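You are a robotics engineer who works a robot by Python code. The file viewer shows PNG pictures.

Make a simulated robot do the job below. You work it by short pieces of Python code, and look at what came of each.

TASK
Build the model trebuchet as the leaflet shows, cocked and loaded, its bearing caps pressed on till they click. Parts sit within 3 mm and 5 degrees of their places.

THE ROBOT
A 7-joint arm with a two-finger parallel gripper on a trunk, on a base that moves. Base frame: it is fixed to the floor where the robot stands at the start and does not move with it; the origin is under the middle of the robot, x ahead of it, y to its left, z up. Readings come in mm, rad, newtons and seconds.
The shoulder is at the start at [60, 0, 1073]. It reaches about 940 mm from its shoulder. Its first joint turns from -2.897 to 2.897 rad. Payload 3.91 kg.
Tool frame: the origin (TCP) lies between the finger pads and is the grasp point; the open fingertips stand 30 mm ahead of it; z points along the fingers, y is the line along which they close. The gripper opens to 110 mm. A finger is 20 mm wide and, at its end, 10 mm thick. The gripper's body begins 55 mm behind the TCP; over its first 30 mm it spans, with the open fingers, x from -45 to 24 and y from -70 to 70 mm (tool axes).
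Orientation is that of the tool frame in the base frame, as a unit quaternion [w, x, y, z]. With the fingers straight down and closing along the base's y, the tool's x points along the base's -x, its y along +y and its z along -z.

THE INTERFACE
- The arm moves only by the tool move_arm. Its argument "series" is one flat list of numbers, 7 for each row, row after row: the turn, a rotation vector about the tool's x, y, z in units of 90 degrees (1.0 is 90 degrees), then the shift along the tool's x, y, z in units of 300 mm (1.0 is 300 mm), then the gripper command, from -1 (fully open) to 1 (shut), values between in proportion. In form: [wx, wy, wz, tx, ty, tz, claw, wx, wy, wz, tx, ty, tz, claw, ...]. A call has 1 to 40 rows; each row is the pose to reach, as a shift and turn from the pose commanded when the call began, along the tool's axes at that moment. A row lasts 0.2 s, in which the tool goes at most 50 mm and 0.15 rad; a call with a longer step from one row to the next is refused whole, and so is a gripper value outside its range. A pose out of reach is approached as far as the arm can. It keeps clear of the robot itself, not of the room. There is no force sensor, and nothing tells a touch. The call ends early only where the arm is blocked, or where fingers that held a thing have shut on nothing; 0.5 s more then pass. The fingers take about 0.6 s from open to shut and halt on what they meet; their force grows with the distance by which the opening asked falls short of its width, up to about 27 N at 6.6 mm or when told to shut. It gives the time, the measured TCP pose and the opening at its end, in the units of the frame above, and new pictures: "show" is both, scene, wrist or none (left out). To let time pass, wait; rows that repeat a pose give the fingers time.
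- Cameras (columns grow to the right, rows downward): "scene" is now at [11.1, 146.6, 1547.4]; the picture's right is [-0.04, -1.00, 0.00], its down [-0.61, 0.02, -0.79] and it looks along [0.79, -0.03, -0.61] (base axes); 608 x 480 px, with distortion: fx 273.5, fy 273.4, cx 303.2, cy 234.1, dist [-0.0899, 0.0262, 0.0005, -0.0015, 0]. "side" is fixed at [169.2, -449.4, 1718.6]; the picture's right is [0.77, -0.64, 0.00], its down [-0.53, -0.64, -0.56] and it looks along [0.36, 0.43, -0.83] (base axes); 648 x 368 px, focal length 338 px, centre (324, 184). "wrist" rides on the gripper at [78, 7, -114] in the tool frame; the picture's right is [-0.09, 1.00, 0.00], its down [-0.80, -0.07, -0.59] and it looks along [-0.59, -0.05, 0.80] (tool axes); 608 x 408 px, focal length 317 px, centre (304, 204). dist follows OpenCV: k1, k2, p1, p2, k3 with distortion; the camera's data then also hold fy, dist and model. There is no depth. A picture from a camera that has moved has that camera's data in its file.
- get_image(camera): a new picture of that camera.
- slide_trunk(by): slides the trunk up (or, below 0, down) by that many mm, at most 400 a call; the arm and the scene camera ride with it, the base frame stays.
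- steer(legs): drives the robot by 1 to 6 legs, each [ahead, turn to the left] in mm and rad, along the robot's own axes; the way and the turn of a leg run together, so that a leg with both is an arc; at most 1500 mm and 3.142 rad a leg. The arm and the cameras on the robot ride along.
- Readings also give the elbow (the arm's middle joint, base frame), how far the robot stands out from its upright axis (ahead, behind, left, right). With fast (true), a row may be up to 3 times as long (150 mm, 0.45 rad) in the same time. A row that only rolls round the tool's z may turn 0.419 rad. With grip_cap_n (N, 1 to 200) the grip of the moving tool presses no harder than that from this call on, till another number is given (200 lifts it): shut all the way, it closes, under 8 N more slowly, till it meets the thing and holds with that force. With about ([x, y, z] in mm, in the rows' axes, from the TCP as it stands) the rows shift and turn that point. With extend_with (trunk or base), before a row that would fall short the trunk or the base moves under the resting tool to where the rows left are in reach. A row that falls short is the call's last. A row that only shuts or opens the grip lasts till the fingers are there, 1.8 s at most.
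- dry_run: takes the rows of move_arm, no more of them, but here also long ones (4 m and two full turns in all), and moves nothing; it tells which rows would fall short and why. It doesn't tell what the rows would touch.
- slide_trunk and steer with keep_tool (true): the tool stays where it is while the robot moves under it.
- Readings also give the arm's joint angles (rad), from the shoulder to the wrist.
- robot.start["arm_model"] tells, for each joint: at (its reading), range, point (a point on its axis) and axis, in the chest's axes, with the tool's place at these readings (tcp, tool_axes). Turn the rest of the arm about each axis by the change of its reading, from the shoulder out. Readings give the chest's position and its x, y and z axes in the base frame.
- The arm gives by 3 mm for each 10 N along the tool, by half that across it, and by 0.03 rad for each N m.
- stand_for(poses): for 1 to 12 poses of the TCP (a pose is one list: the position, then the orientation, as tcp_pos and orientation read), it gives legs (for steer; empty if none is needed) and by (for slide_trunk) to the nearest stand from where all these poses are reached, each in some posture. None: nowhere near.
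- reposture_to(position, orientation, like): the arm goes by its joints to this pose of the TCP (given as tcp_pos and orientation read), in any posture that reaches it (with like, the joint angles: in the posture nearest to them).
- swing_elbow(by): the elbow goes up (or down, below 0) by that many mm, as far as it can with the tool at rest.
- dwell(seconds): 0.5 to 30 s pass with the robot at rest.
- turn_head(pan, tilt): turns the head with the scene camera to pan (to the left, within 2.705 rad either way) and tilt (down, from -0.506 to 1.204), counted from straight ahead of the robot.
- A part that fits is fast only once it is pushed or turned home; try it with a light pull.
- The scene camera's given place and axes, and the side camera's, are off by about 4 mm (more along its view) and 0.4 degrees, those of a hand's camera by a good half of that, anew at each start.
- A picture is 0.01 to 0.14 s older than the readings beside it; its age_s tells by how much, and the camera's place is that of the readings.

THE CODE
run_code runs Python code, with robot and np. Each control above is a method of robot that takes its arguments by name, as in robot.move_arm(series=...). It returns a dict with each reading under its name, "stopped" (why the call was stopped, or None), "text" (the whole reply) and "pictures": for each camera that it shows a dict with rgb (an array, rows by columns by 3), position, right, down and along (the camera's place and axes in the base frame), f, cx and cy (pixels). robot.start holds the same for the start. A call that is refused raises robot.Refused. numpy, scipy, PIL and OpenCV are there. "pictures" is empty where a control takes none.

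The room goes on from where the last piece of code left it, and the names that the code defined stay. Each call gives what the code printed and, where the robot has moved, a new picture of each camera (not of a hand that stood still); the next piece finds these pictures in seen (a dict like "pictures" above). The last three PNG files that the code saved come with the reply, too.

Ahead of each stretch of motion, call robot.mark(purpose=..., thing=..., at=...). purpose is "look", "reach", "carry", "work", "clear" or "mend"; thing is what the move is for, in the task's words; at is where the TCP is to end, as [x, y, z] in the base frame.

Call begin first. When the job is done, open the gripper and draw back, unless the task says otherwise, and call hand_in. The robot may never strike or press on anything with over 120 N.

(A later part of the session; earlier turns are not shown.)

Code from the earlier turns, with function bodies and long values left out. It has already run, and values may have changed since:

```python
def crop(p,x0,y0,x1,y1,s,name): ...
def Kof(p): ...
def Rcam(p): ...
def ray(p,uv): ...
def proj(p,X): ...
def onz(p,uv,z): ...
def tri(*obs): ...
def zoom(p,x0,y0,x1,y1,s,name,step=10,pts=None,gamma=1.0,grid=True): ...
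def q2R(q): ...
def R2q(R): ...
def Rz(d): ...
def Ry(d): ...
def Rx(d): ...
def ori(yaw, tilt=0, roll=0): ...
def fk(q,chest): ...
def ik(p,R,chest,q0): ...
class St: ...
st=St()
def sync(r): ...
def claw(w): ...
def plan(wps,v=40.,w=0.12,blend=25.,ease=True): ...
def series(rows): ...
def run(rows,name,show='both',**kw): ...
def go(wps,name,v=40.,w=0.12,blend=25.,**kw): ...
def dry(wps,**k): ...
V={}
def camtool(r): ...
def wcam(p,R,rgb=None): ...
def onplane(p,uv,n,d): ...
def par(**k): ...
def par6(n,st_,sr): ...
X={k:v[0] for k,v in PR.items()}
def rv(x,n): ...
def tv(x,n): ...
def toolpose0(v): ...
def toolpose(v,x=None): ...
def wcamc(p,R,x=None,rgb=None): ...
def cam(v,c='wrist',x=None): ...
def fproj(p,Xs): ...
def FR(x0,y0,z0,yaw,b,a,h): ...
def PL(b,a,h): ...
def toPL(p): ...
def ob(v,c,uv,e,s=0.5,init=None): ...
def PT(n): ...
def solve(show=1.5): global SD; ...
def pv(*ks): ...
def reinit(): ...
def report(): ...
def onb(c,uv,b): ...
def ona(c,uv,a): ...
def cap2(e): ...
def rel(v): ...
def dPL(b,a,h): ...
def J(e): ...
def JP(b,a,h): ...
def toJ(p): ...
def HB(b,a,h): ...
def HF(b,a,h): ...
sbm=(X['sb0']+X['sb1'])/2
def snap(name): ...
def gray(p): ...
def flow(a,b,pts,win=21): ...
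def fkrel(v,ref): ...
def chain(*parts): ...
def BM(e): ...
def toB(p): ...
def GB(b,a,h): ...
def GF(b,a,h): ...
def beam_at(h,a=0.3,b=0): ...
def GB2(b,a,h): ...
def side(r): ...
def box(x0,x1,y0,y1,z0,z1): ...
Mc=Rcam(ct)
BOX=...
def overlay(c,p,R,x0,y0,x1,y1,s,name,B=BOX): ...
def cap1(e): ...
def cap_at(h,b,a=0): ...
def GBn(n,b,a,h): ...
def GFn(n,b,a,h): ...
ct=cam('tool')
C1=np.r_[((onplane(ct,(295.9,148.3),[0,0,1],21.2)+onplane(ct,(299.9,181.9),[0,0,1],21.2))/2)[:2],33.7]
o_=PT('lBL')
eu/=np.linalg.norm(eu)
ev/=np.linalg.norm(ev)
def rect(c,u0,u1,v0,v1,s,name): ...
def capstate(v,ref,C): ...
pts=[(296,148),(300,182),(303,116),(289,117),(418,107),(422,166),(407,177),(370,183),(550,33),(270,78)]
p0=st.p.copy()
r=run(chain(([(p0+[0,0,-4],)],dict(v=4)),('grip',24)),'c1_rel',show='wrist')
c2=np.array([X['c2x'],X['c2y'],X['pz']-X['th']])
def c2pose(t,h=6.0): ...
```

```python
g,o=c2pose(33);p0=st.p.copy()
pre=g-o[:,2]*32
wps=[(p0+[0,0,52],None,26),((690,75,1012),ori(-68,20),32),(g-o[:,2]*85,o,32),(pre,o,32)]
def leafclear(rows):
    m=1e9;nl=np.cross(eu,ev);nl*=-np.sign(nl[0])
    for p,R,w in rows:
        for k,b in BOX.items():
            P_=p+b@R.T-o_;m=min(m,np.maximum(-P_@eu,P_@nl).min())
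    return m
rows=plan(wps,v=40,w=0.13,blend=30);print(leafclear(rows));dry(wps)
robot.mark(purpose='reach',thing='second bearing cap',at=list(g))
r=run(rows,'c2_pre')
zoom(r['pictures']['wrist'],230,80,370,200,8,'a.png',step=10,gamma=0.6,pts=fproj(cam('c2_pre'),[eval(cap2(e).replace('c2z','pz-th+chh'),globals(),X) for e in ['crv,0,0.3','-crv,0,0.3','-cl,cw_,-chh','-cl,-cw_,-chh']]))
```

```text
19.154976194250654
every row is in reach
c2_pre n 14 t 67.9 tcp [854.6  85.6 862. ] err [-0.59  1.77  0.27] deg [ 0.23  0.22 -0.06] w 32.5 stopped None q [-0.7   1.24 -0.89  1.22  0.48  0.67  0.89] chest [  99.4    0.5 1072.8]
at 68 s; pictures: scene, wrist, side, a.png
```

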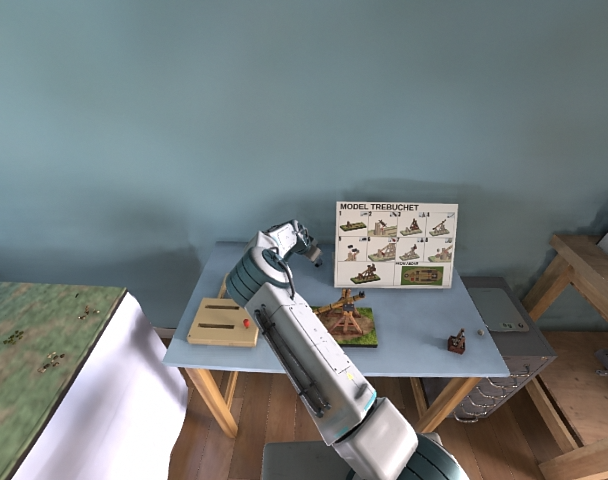

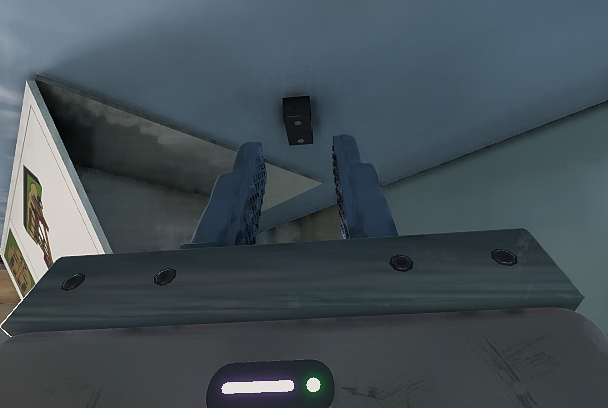

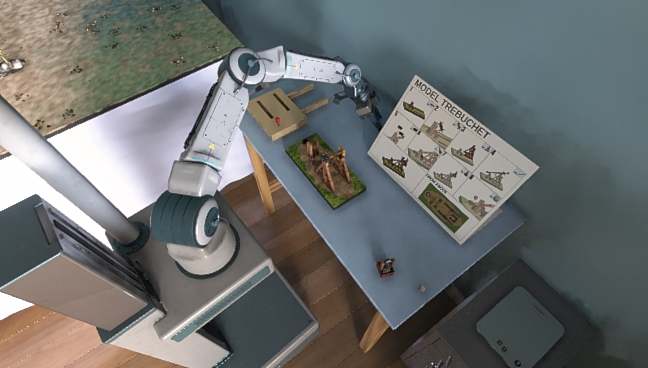

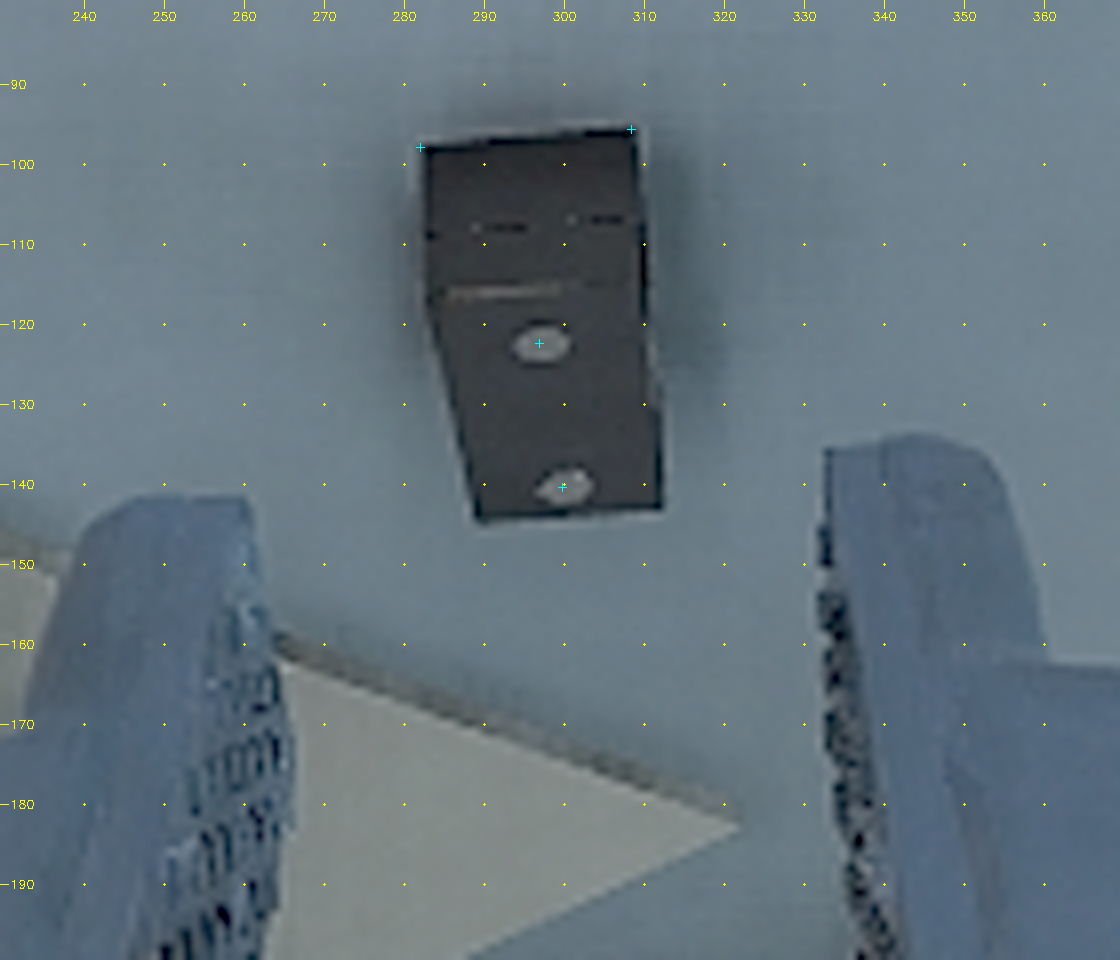

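```python
def cap2(e): return f'FR(c2x,c2y,pz-th+chh,c2yaw,{e})'
for uv,e in [((297.2,122.5),cap2('-crv,0,0.3')),((300.1,140.4),cap2('crv,0,0.3')),((282.3,97.7),cap2('-cl,-cw_,-chh')),((309,95.3),cap2('-cl,cw_,-chh')),((289,145.2),cap2('cl,-cw_,0')),((312.5,143.4),cap2('cl,cw_,0'))]: ob('c2_pre','wrist',uv,e)
solve(3);rel('c2_pre');c2=np.array([X['c2x'],X['c2y'],X['pz']-X['th']]);print(c2)
g,o=c2pose(33);g=g+[0.3,-0.6,-0.3]
robot.mark(purpose='reach',thing='second bearing cap',at=list(g))
r=run(chain(([(g,o,26)],dict(v=12)),('grip',0)),'c2_grip')
zoom(r['pictures']['wrist'],230,90,370,210,8,'a.png',step=10,gamma=0.6)
```

```text
res jig1 wrist FR(bx,by,bz,byaw,-bw,bd2+bdw,-bh) [ 0.31 -1.8 ]
cost 129.22584305330133 nobs 878
c2_pre true [854.44  84.65 861.72] minus cmd [-0.76  0.82 -0.02] rot [0.22 0.16 0.01] plate [256.18  95.68  41.98]
[874.56  63.3  801.24]
c2_grip n 6 t 69.6 tcp [866.9  71.2 834.2] err [-0.59  0.62 -0.3 ] deg [ 0.28  0.32 -0.01] w 13.9 stopped None q [-0.65  1.3  -0.87  1.15  0.48  0.65  0.9 ] chest [  99.6    0.6 1072.7]
at 70 s; pictures: scene, wrist, side, a.png
```

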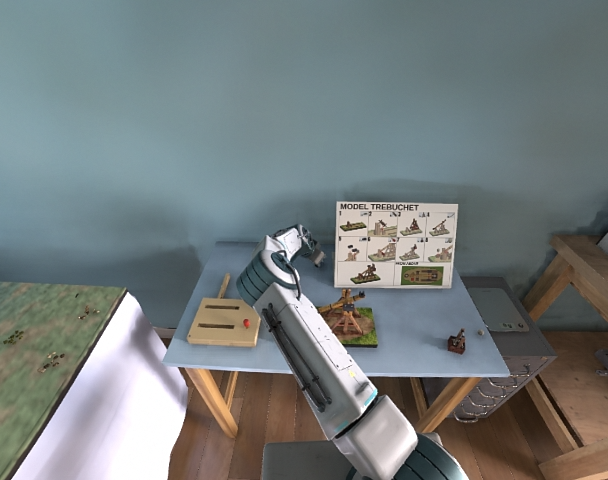

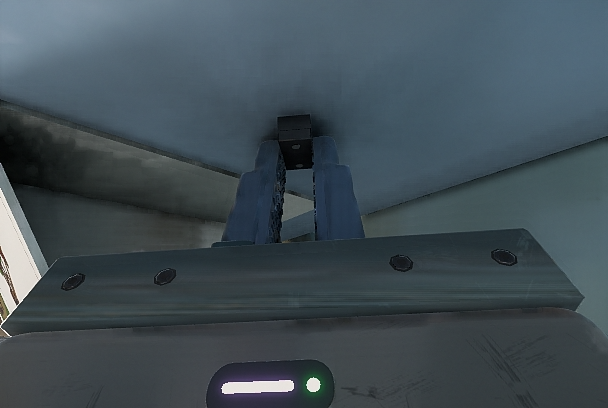

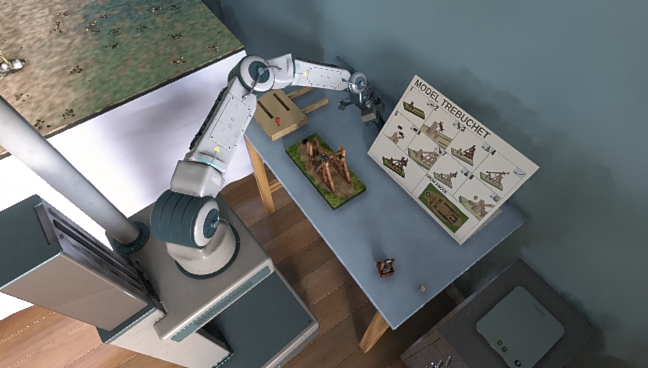

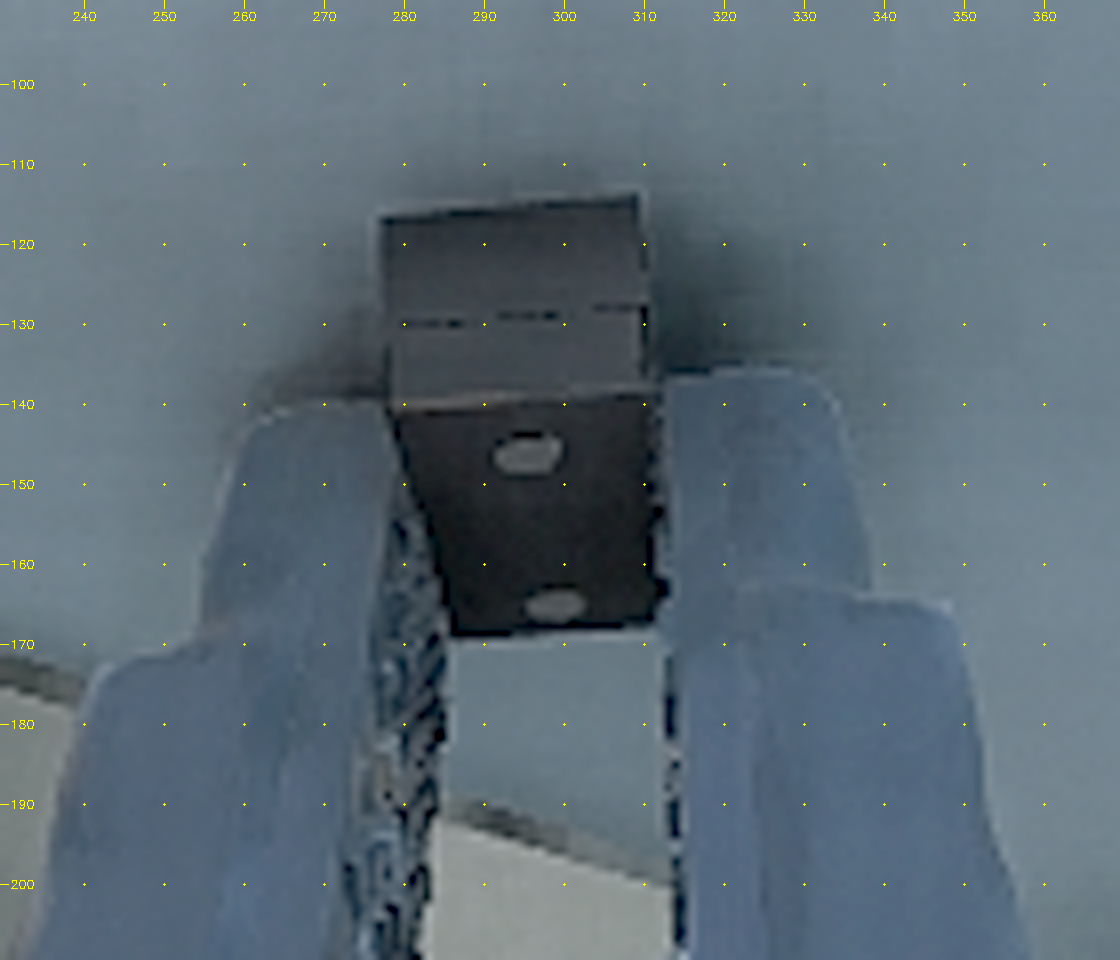

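```python
par(c2s=(0,1))
for uv,e in [((295.4,146.3),cap2('-crv,c2s,0.3')),((299,165.2),cap2('crv,c2s,0.3')),((276.7,116.3),cap2('-cl,c2s-cw_,-chh')),((309.5,113.6),cap2('-cl,c2s+cw_,-chh')),((285.5,169.5),cap2('cl,c2s-cw_,0')),((313,167.8),cap2('cl,c2s+cw_,0')),((277.7,140.7),cap2('-cl,c2s-cw_,0')),((311.3,138.2),cap2('-cl,c2s+cw_,0'))]: ob('c2_grip','wrist',uv,e)
solve(3);p,R=rel('c2_grip');C2=R.T@(np.array(eval(cap2('0,c2s,-chh'),globals(),X))-p);RC2=R.T@Rz(X['c2yaw']);print(C2,X['c2s'],RC2[:,2],np.degrees(np.arctan2(-RC2[0,2],-RC2[2,2])))
t2=np.degrees(np.arctan2(-RC2[0,2],-RC2[2,2]))
oc=ori(-90+X['pyaw']-0.1,t2)
def cap_at(h,b,a=0): return PL(b,a,h)-oc@C2
bB=sbm-0.5;p0=st.p.copy()
wps=[(p0+[-5,8,30],),(p0+[-50,45,140],ori(-55,33)),(cap_at(170,bB+4,3),oc),(cap_at(144,bB),oc)]
rows=chain((wps,dict(v=38,w=0.13,blend=30)),([(cap_at(133,bB),)],dict(v=7)));print(leafclear(rows));dry(wps)
robot.mark(purpose='carry',thing='second bearing cap',at=list(cap_at(119,bB)))
r=run(rows,'c2_over')
zoom(r['pictures']['wrist'],130,0,370,200,6,'a.png',step=10,gamma=0.7)
```

```text
res jig1 wrist FR(bx,by,bz,byaw,-bw,bd2+bdw,-bh) [ 0.31 -1.8 ]
cost 135.49563661300544 nobs 894
c2_grip true [867.55  70.41 835.01] minus cmd [ 0.05 -0.17  0.52] rot [0.23 0.22 0.02] plate [270.4   82.36  15.72]
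[10.32  0.03 34.2 ] -0.26494516556926606 [-0.54 -0.   -0.84] 32.67614819260801
10.237758649132113
every row is in reach
c2_over n 16 t 73.1 tcp [621.6  16.8 985.7] err [-1.14 -0.21 -0.95] deg [0.07 0.16 0.28] w 13.9 stopped None q [-1.11  0.98 -1.28  1.87  0.43  0.98  1.39] chest [  99.5    0.7 1072.5]
at 73 s; pictures: scene, wrist, side, a.png
```

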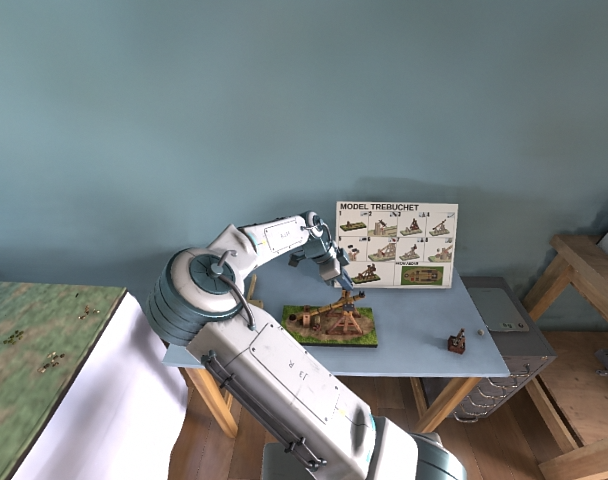

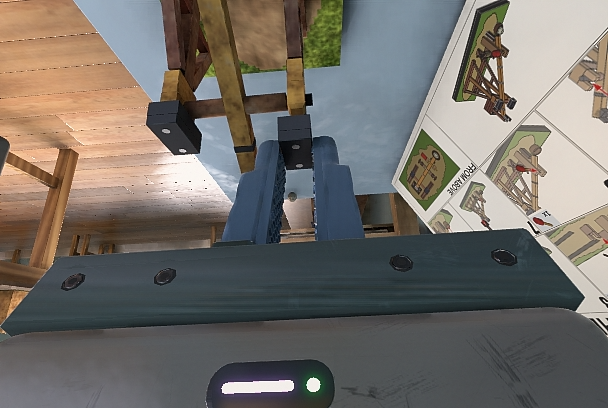

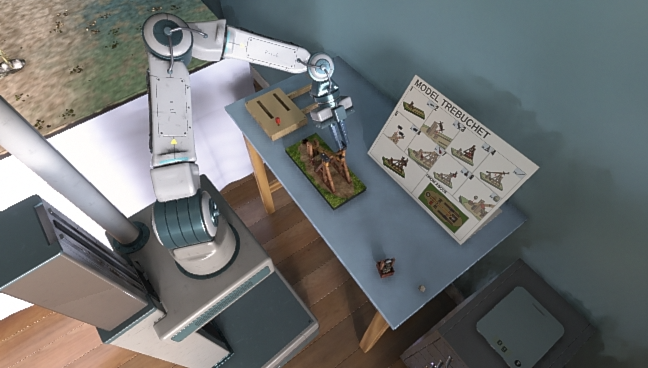

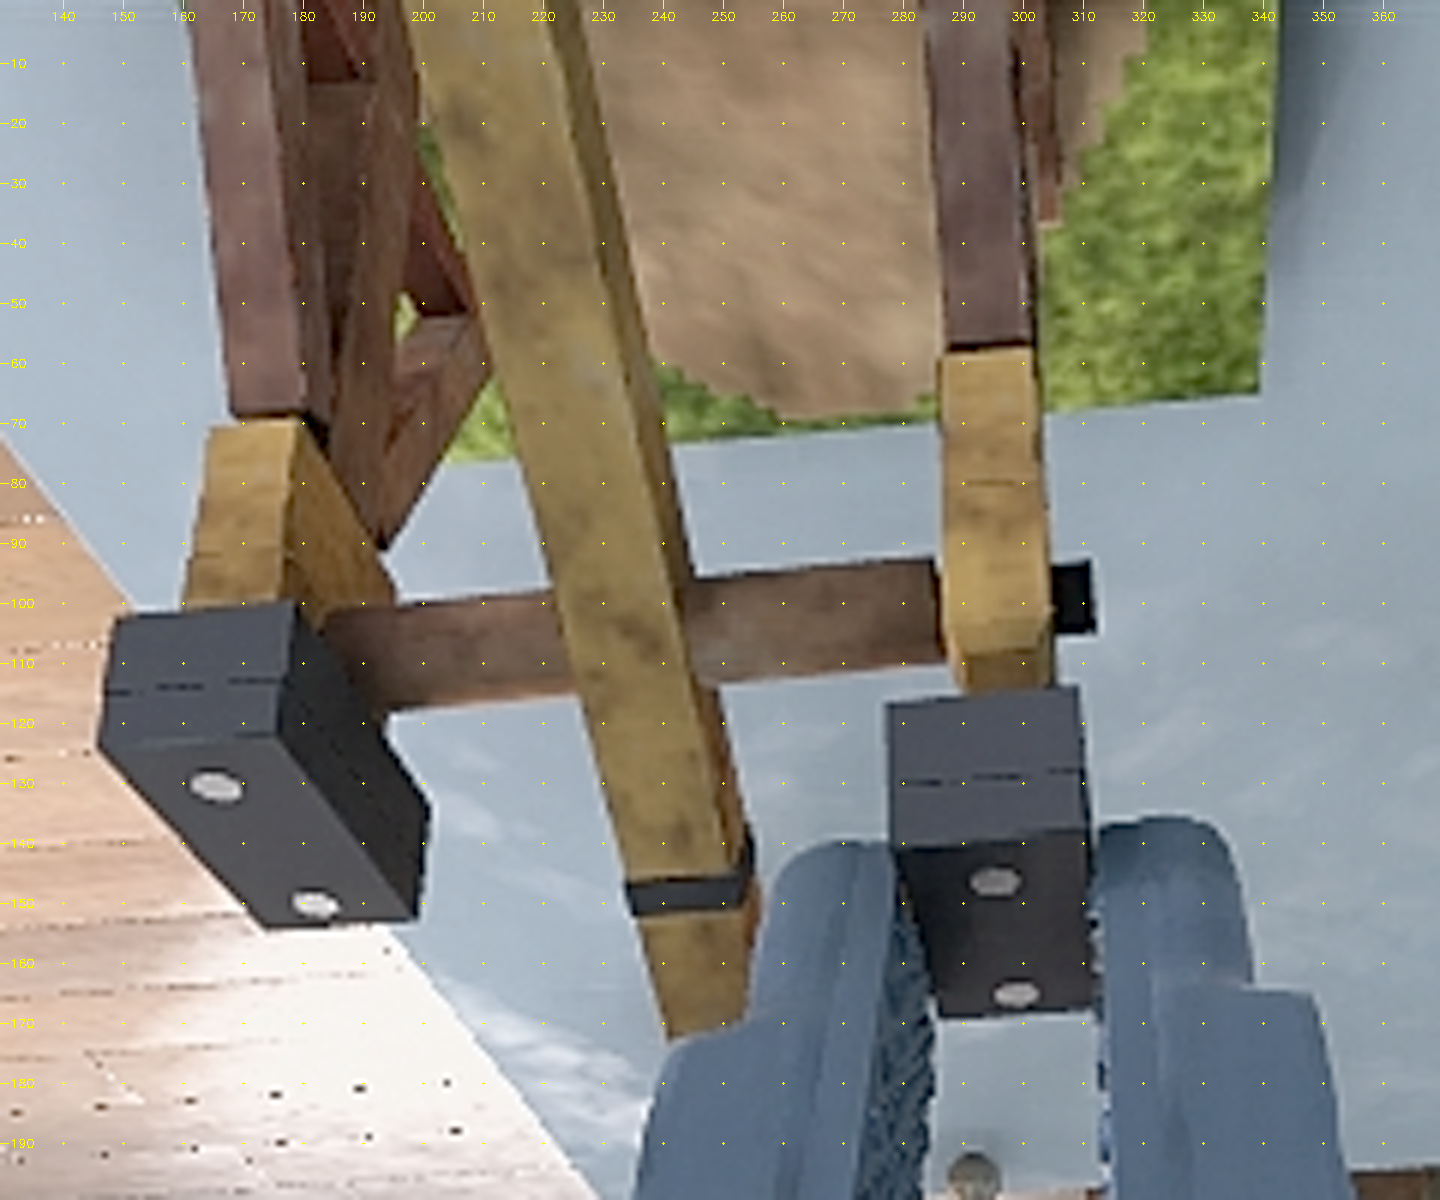

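```python
par(gBb4=(0,1),gBa4=(0,.4),gFb4=(0,1),gFa4=(0,.4),dep1=7)
def CF(n,b,a,h): return GFn(n,b,a,f'ftop-dep1+{h}')
for uv,e in [((286.3,58.5),GBn(4,'-ht','hl','hlow')),((301.7,57),GBn(4,'ht','hl','hlow')),((288.7,108),GBn(4,'-ht2','hl2','ftop')),((302.3,107),GBn(4,'ht2','hl2','ftop')),((164.3,70.3),GFn(4,'-ht','hl','hlow')),((179.3,69),GFn(4,'ht','hl','hlow')),
 ((148.7,102.3),CF(4,'-cw_','cl',0)),((178.7,99.5),CF(4,'cw_','cl',0)),((145.5,124.7),CF(4,'-cw_','cl','chh')),((176,122),CF(4,'cw_','cl','chh')),((173.3,154.7),CF(4,'-cw_','-cl','chh')),((199.3,153),CF(4,'cw_','-cl','chh')),((201.7,133.7),CF(4,'cw_','-cl',0)),((165.6,130.5),CF(4,0,'crv','chh+.3')),((182,150.1),CF(4,0,'-crv','chh+.3')),((339.5,65.3),'[pw,aR,0]'),((291.7,196),'stone')]: ob('c2_over','wrist',uv,e)
ob('c2_over','wrist',(343,0),'[pw,?,0]',init=-40);ob('c2_over','wrist',(205,77),'[?,aR,0]',init=-40)
for uv,e in [((288.3,117.7),GFn(4,'-ht','hl','hlow')),((304,116.7),GFn(4,'ht','hl','hlow')),((279,129.3),CF(4,'-cw_','cl',0)),((310,126.7),CF(4,'cw_','cl',0)),((295.2,150),CF(4,0,'crv','chh+.3')),((299.1,183.5),CF(4,0,'-crv','chh+.3')),((285.8,192.3),CF(4,'-cw_','-cl','chh')),((314.7,190.3),CF(4,'cw_','-cl','chh')),((405,107.5),GBn(4,'-ht','hl','hlow')),((420,106.3),GBn(4,'ht','hl','hlow')),((420,159),GBn(4,'-ht2','-hi_','ftop')),((418.3,169.3),GBn(4,'-ht2','-hl2','ftop')),((430.5,168.5),GBn(4,'ht2','-hl2','ftop')),((408.3,178),'[pw,aR,0]'),((284.7,6),'[-sb1,sl,0]'),((301.7,4.7),'[-sb0,sl,0]')]: ob('c1_rel','wrist',uv,e)
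solve(2.5);pv('px py pz pyaw gtop gBb4 gBa4 gFb4 gFa4 dep1 ftop hlow chh');p,R=rel('c2_grip');C2=R.T@(np.array(eval(cap2('0,c2s,-chh'),globals(),X))-p);p,R=rel('c2_over')
print(C2,'cap rim centre',toPL(p+R@C2),'head',sbm+X['gBb4'],X['gBa4'],X['gtop'],'cap up',R@RC2[:,2])
print(flow(V['c2_grip']['pictures']['wrist'],V['c2_over']['pictures']['wrist'],[(295,146),(299,165)],9))
c=cam('c2_over');print('seam',ona(c,(160,113.8),X['cl']+X['gFa4']),'rim',ona(c,(163,101),X['cl']+X['gFa4']));print(PT('stone'))
```

```text
res winch_pre wrist FR(c2x,c2y,pz-th+chh,c2yaw,cl,-cw_,0) [ 0.71 -1.32]
res jig1 wrist FR(bx,by,bz,byaw,-bw,bd2+bdw,-bh) [ 0.31 -1.8 ]
res fB_pre wrist FR(jx,jy,jz,jyaw,-(js0+js1)/2+fFb+(ht),fFa+(hl),hlow) [-0.18  1.46]
res c1_over wrist FR(px,py,pz,pyaw,(sb0+sb1)/2+gBb3+(-ht2),gBa3+(hl2),gtop-ftop+ftop) [ 1.11 -0.6 ]
cost 152.91717881103185 nobs 964
px=591.38±0.22; py=9.43±0.24; pz=819.89±0.72; pyaw=-4.53±0.07; gtop=124.73±0.52; gBb4=-0.22±0.27; gBa4=0.40±0.27; gFb4=-0.14±0.26; gFa4=-0.20±0.26; dep1=6.94±0.25; ftop=112.77±0.71; hlow=83.43±0.75; chh=12.37±0.13
c2_grip true [867.59  70.44 835.24] minus cmd [ 0.1  -0.14  0.74] rot [0.23 0.22 0.02] plate [270.52  82.66  15.35]
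c2_over true [621.93  17.1  986.17] minus cmd [-0.81  0.1  -0.48] rot [0.13 0.15 0.29] plate [ 29.84  10.07 166.28]
[10.2   0.02 34.51] cap rim centre [ 29.8    0.1  131.71] head 30.87360876828603 0.3965801060703941 124.73226934596804 cap up [ 0. -0.  1.]
[[-0.23  0.13]
 [-0.2  -5.02]]
seam [-32.1   13.93 124.87] rim [-31.54  13.93 117.66]
[ 544.43 -414.46  807.84]
at 73 s; pictures: none, as the robot has not moved
```

```python
p0=st.p.copy()
robot.mark(purpose='work',thing='second bearing cap',at=list(p0+dPL(.7,.2,-14)))
r=go([(p0+dPL(.8,.2,-4),Rz(-0.2)@st.R),(p0+dPL(.7,.2,-16.8),)],'c2_on',v=3.5,blend=1)
capstate('c2_on','c2_over',C2)
zoom(r['pictures']['wrist'],130,0,370,200,6,'a.png',step=10,gamma=0.7)
```

```text
c2_on n 7 t 74.8 tcp [623.   18.1 972.5] err [-0.45  0.95  2.65] deg [-0.11  0.05  0.09] w 13.9 stopped None q [-1.1   1.   -1.26  1.87  0.44  0.97  1.41] chest [  98.9    0.6 1072.6]
c2_on rim fk [ 31.62   0.92 117.37] rim read [ 31.14   0.51 118.36] rim cmd [ 31.32   0.19 115.41]
at 75 s; pictures: scene, wrist, side, a.png
```

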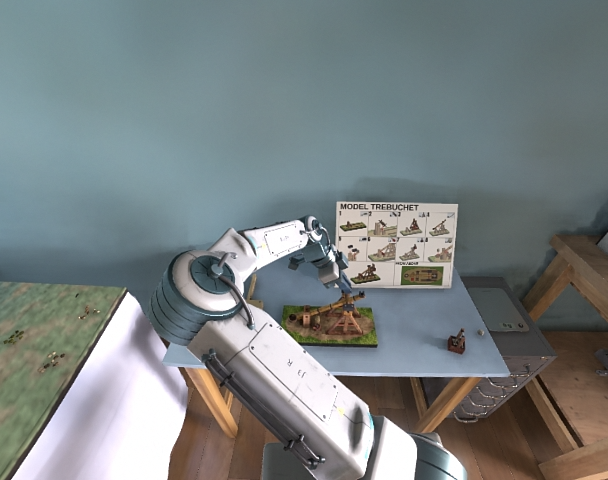

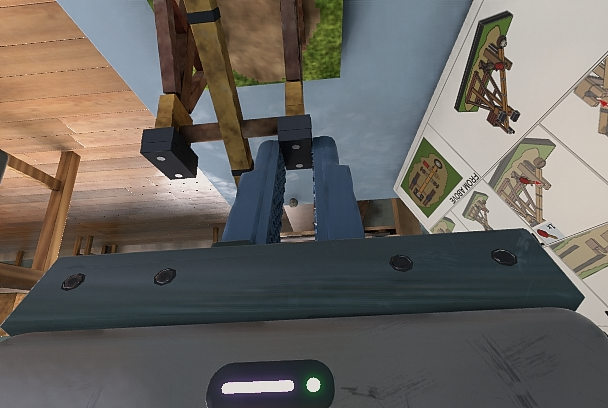

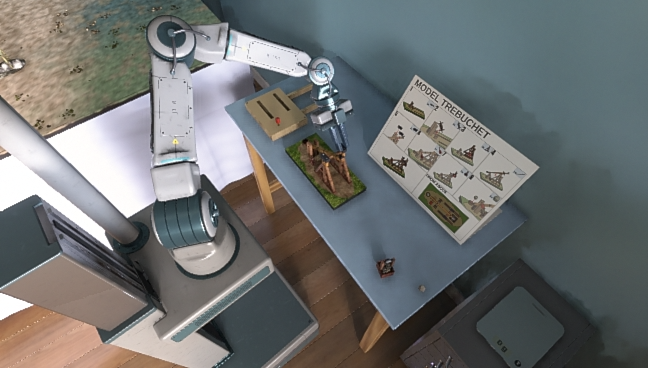

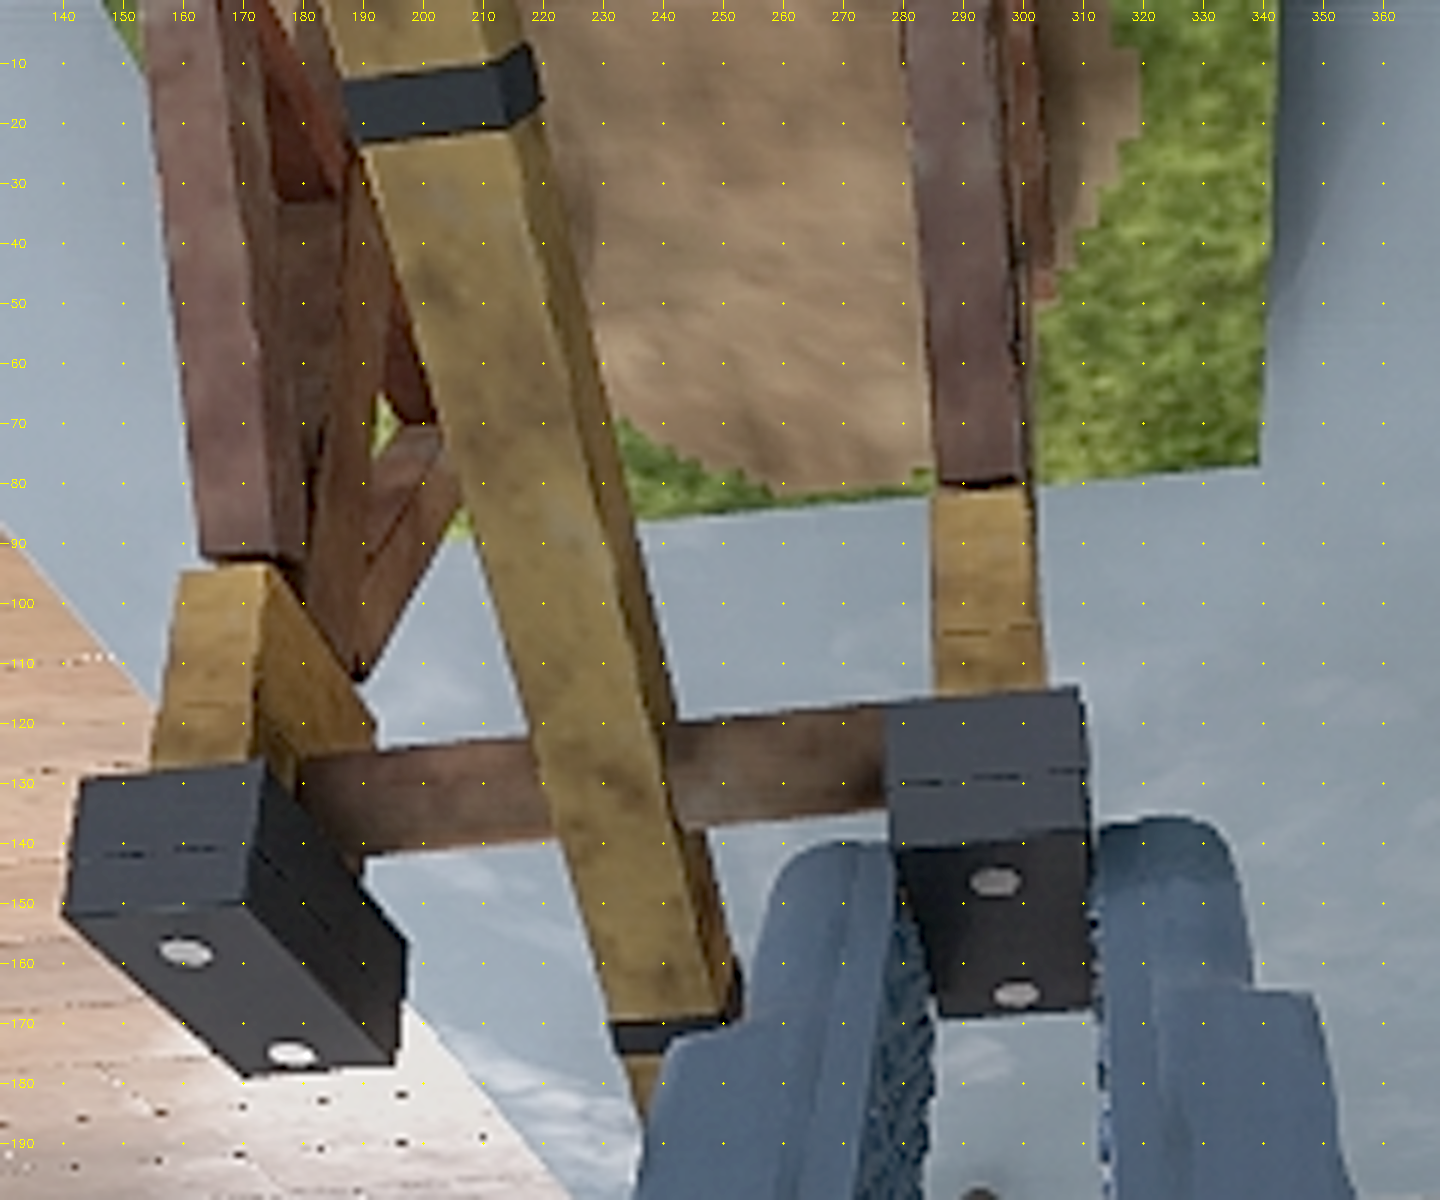

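```python
p0=st.p.copy()
robot.mark(purpose='work',thing='second bearing cap',at=list(p0))
r=go([(p0+dPL(-1.2,-1.0,-6),)],'c2_press',v=2.5,show='wrist');capstate('c2_press','c2_over',C2)
r=go([(p0+dPL(0,0,5.3),)],'c2_pull',v=4,show='wrist');capstate('c2_pull','c2_over',C2)
pts=[(295,146),(285,82),(300,81),(159,95),(174,93),(160,158),(339,77)]
for v in ('c2_press','c2_pull'): print(flow(V['c2_on']['pictures']['wrist'],V[v]['pictures']['wrist'],pts,11).T)
zoom(r['pictures']['wrist'],130,0,370,200,6,'a.png',step=10,gamma=0.7)
```

```text
c2_press n 5 t 75.8 tcp [622.5  18.6 971.1] err [0.32 2.35 7.25] deg [-0.3  -0.17 -0.1 ] w 13.9 stopped None q [-1.1   1.   -1.26  1.87  0.44  0.96  1.41] chest [  98.    -0.6 1073.7]
c2_press rim fk [ 31.73   0.1  116.58] rim read [ 30.32   0.52 117.34] rim cmd [ 30.12  -0.81 109.41]
c2_pull n 5 t 77.1 tcp [623.4  18.3 974.2] err [-0.05  1.15 -0.95] deg [0.05 0.2  0.04] w 13.9 stopped None q [-1.1   0.99 -1.26  1.87  0.44  0.97  1.4 ] chest [ 100.5   -0.4 1074.3]
c2_pull rim fk [ 30.87   1.34 119.76] rim read [ 30.53   0.77 120.04] rim cmd [ 31.32   0.19 120.71]
[[ 0.01  0.1   0.17  0.83  1.6   1.31  0.18]
 [-0.02 -0.21 -0.06  0.3   0.27  0.55 -0.53]]
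[[ 0.1   0.    0.07  0.68  1.36  0.58  0.04]
 [ 0.   -0.64  0.02 -3.73 -3.71 -4.56 -1.55]]
at 77 s; pictures: scene, wrist, side, a.png
```

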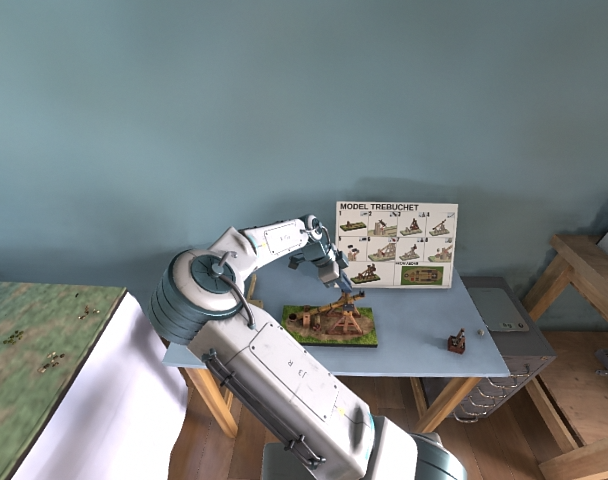

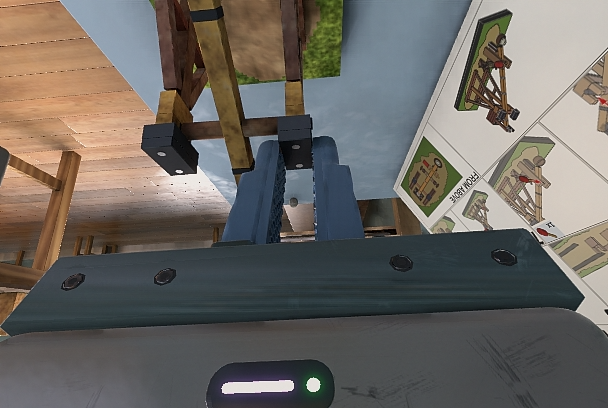

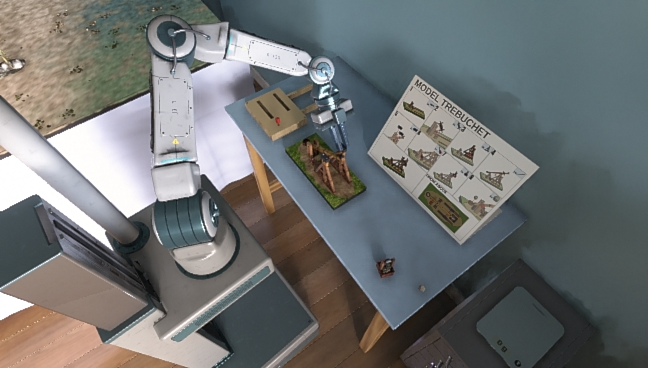

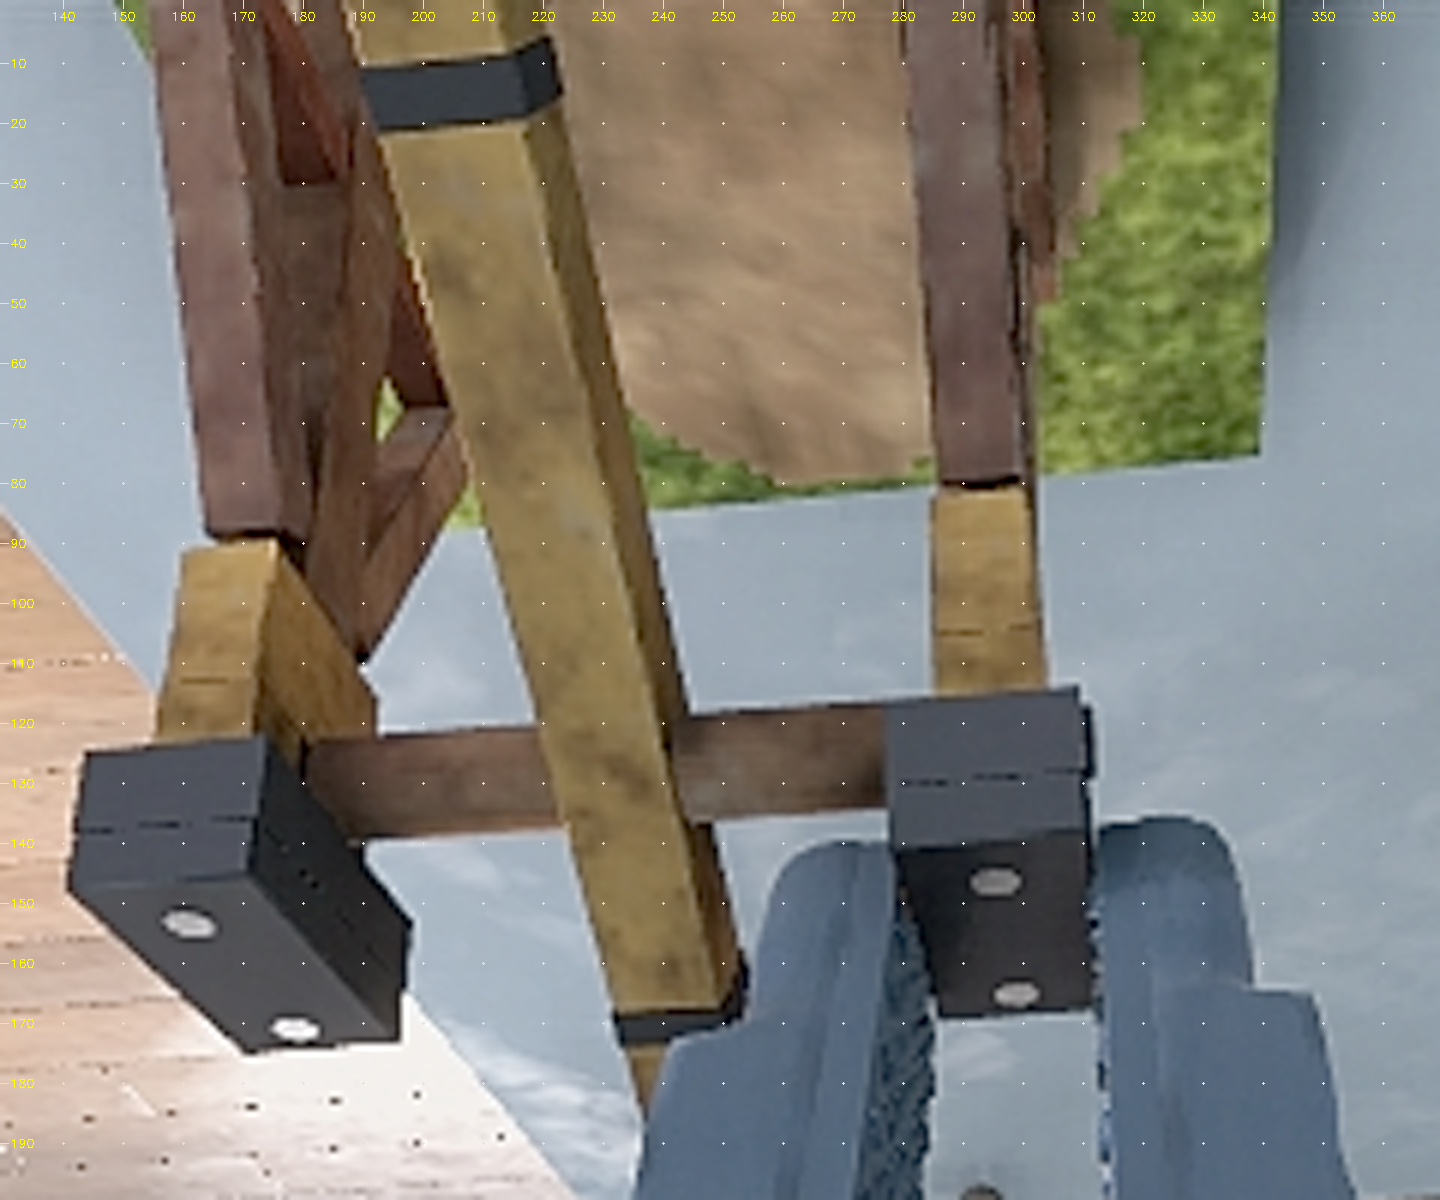

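```python
p0=st.p.copy()
robot.mark(purpose='work',thing='second bearing cap',at=list(p0+[0,0,-4]))
r=run(chain(([(p0+dPL(0,-.2,-4.2),)],dict(v=4)),('grip',24)),'c2_rel',show='wrist')
zoom(V['jig1']['pictures']['wrist'],340,105,385,150,20,'a.png',step=5,gamma=0.7)
c=cam('leaf');rect(c,105,210,95,175,11,'b.png')
zoom(r['pictures']['wrist'],130,0,370,200,4,'c.png',step=10,gamma=0.7)
```

```text
c2_rel n 4 t 78.3 tcp [624.   17.1 970.5] err [ 0.56  0.15 -0.45] deg [0.05 0.2  0.04] w 23.6 stopped None q [-1.1   1.   -1.25  1.87  0.45  0.96  1.4 ] chest [ 100.7   -0.3 1074.4]
at 78 s; pictures: scene, wrist, side, a.png, b.png, c.png
```

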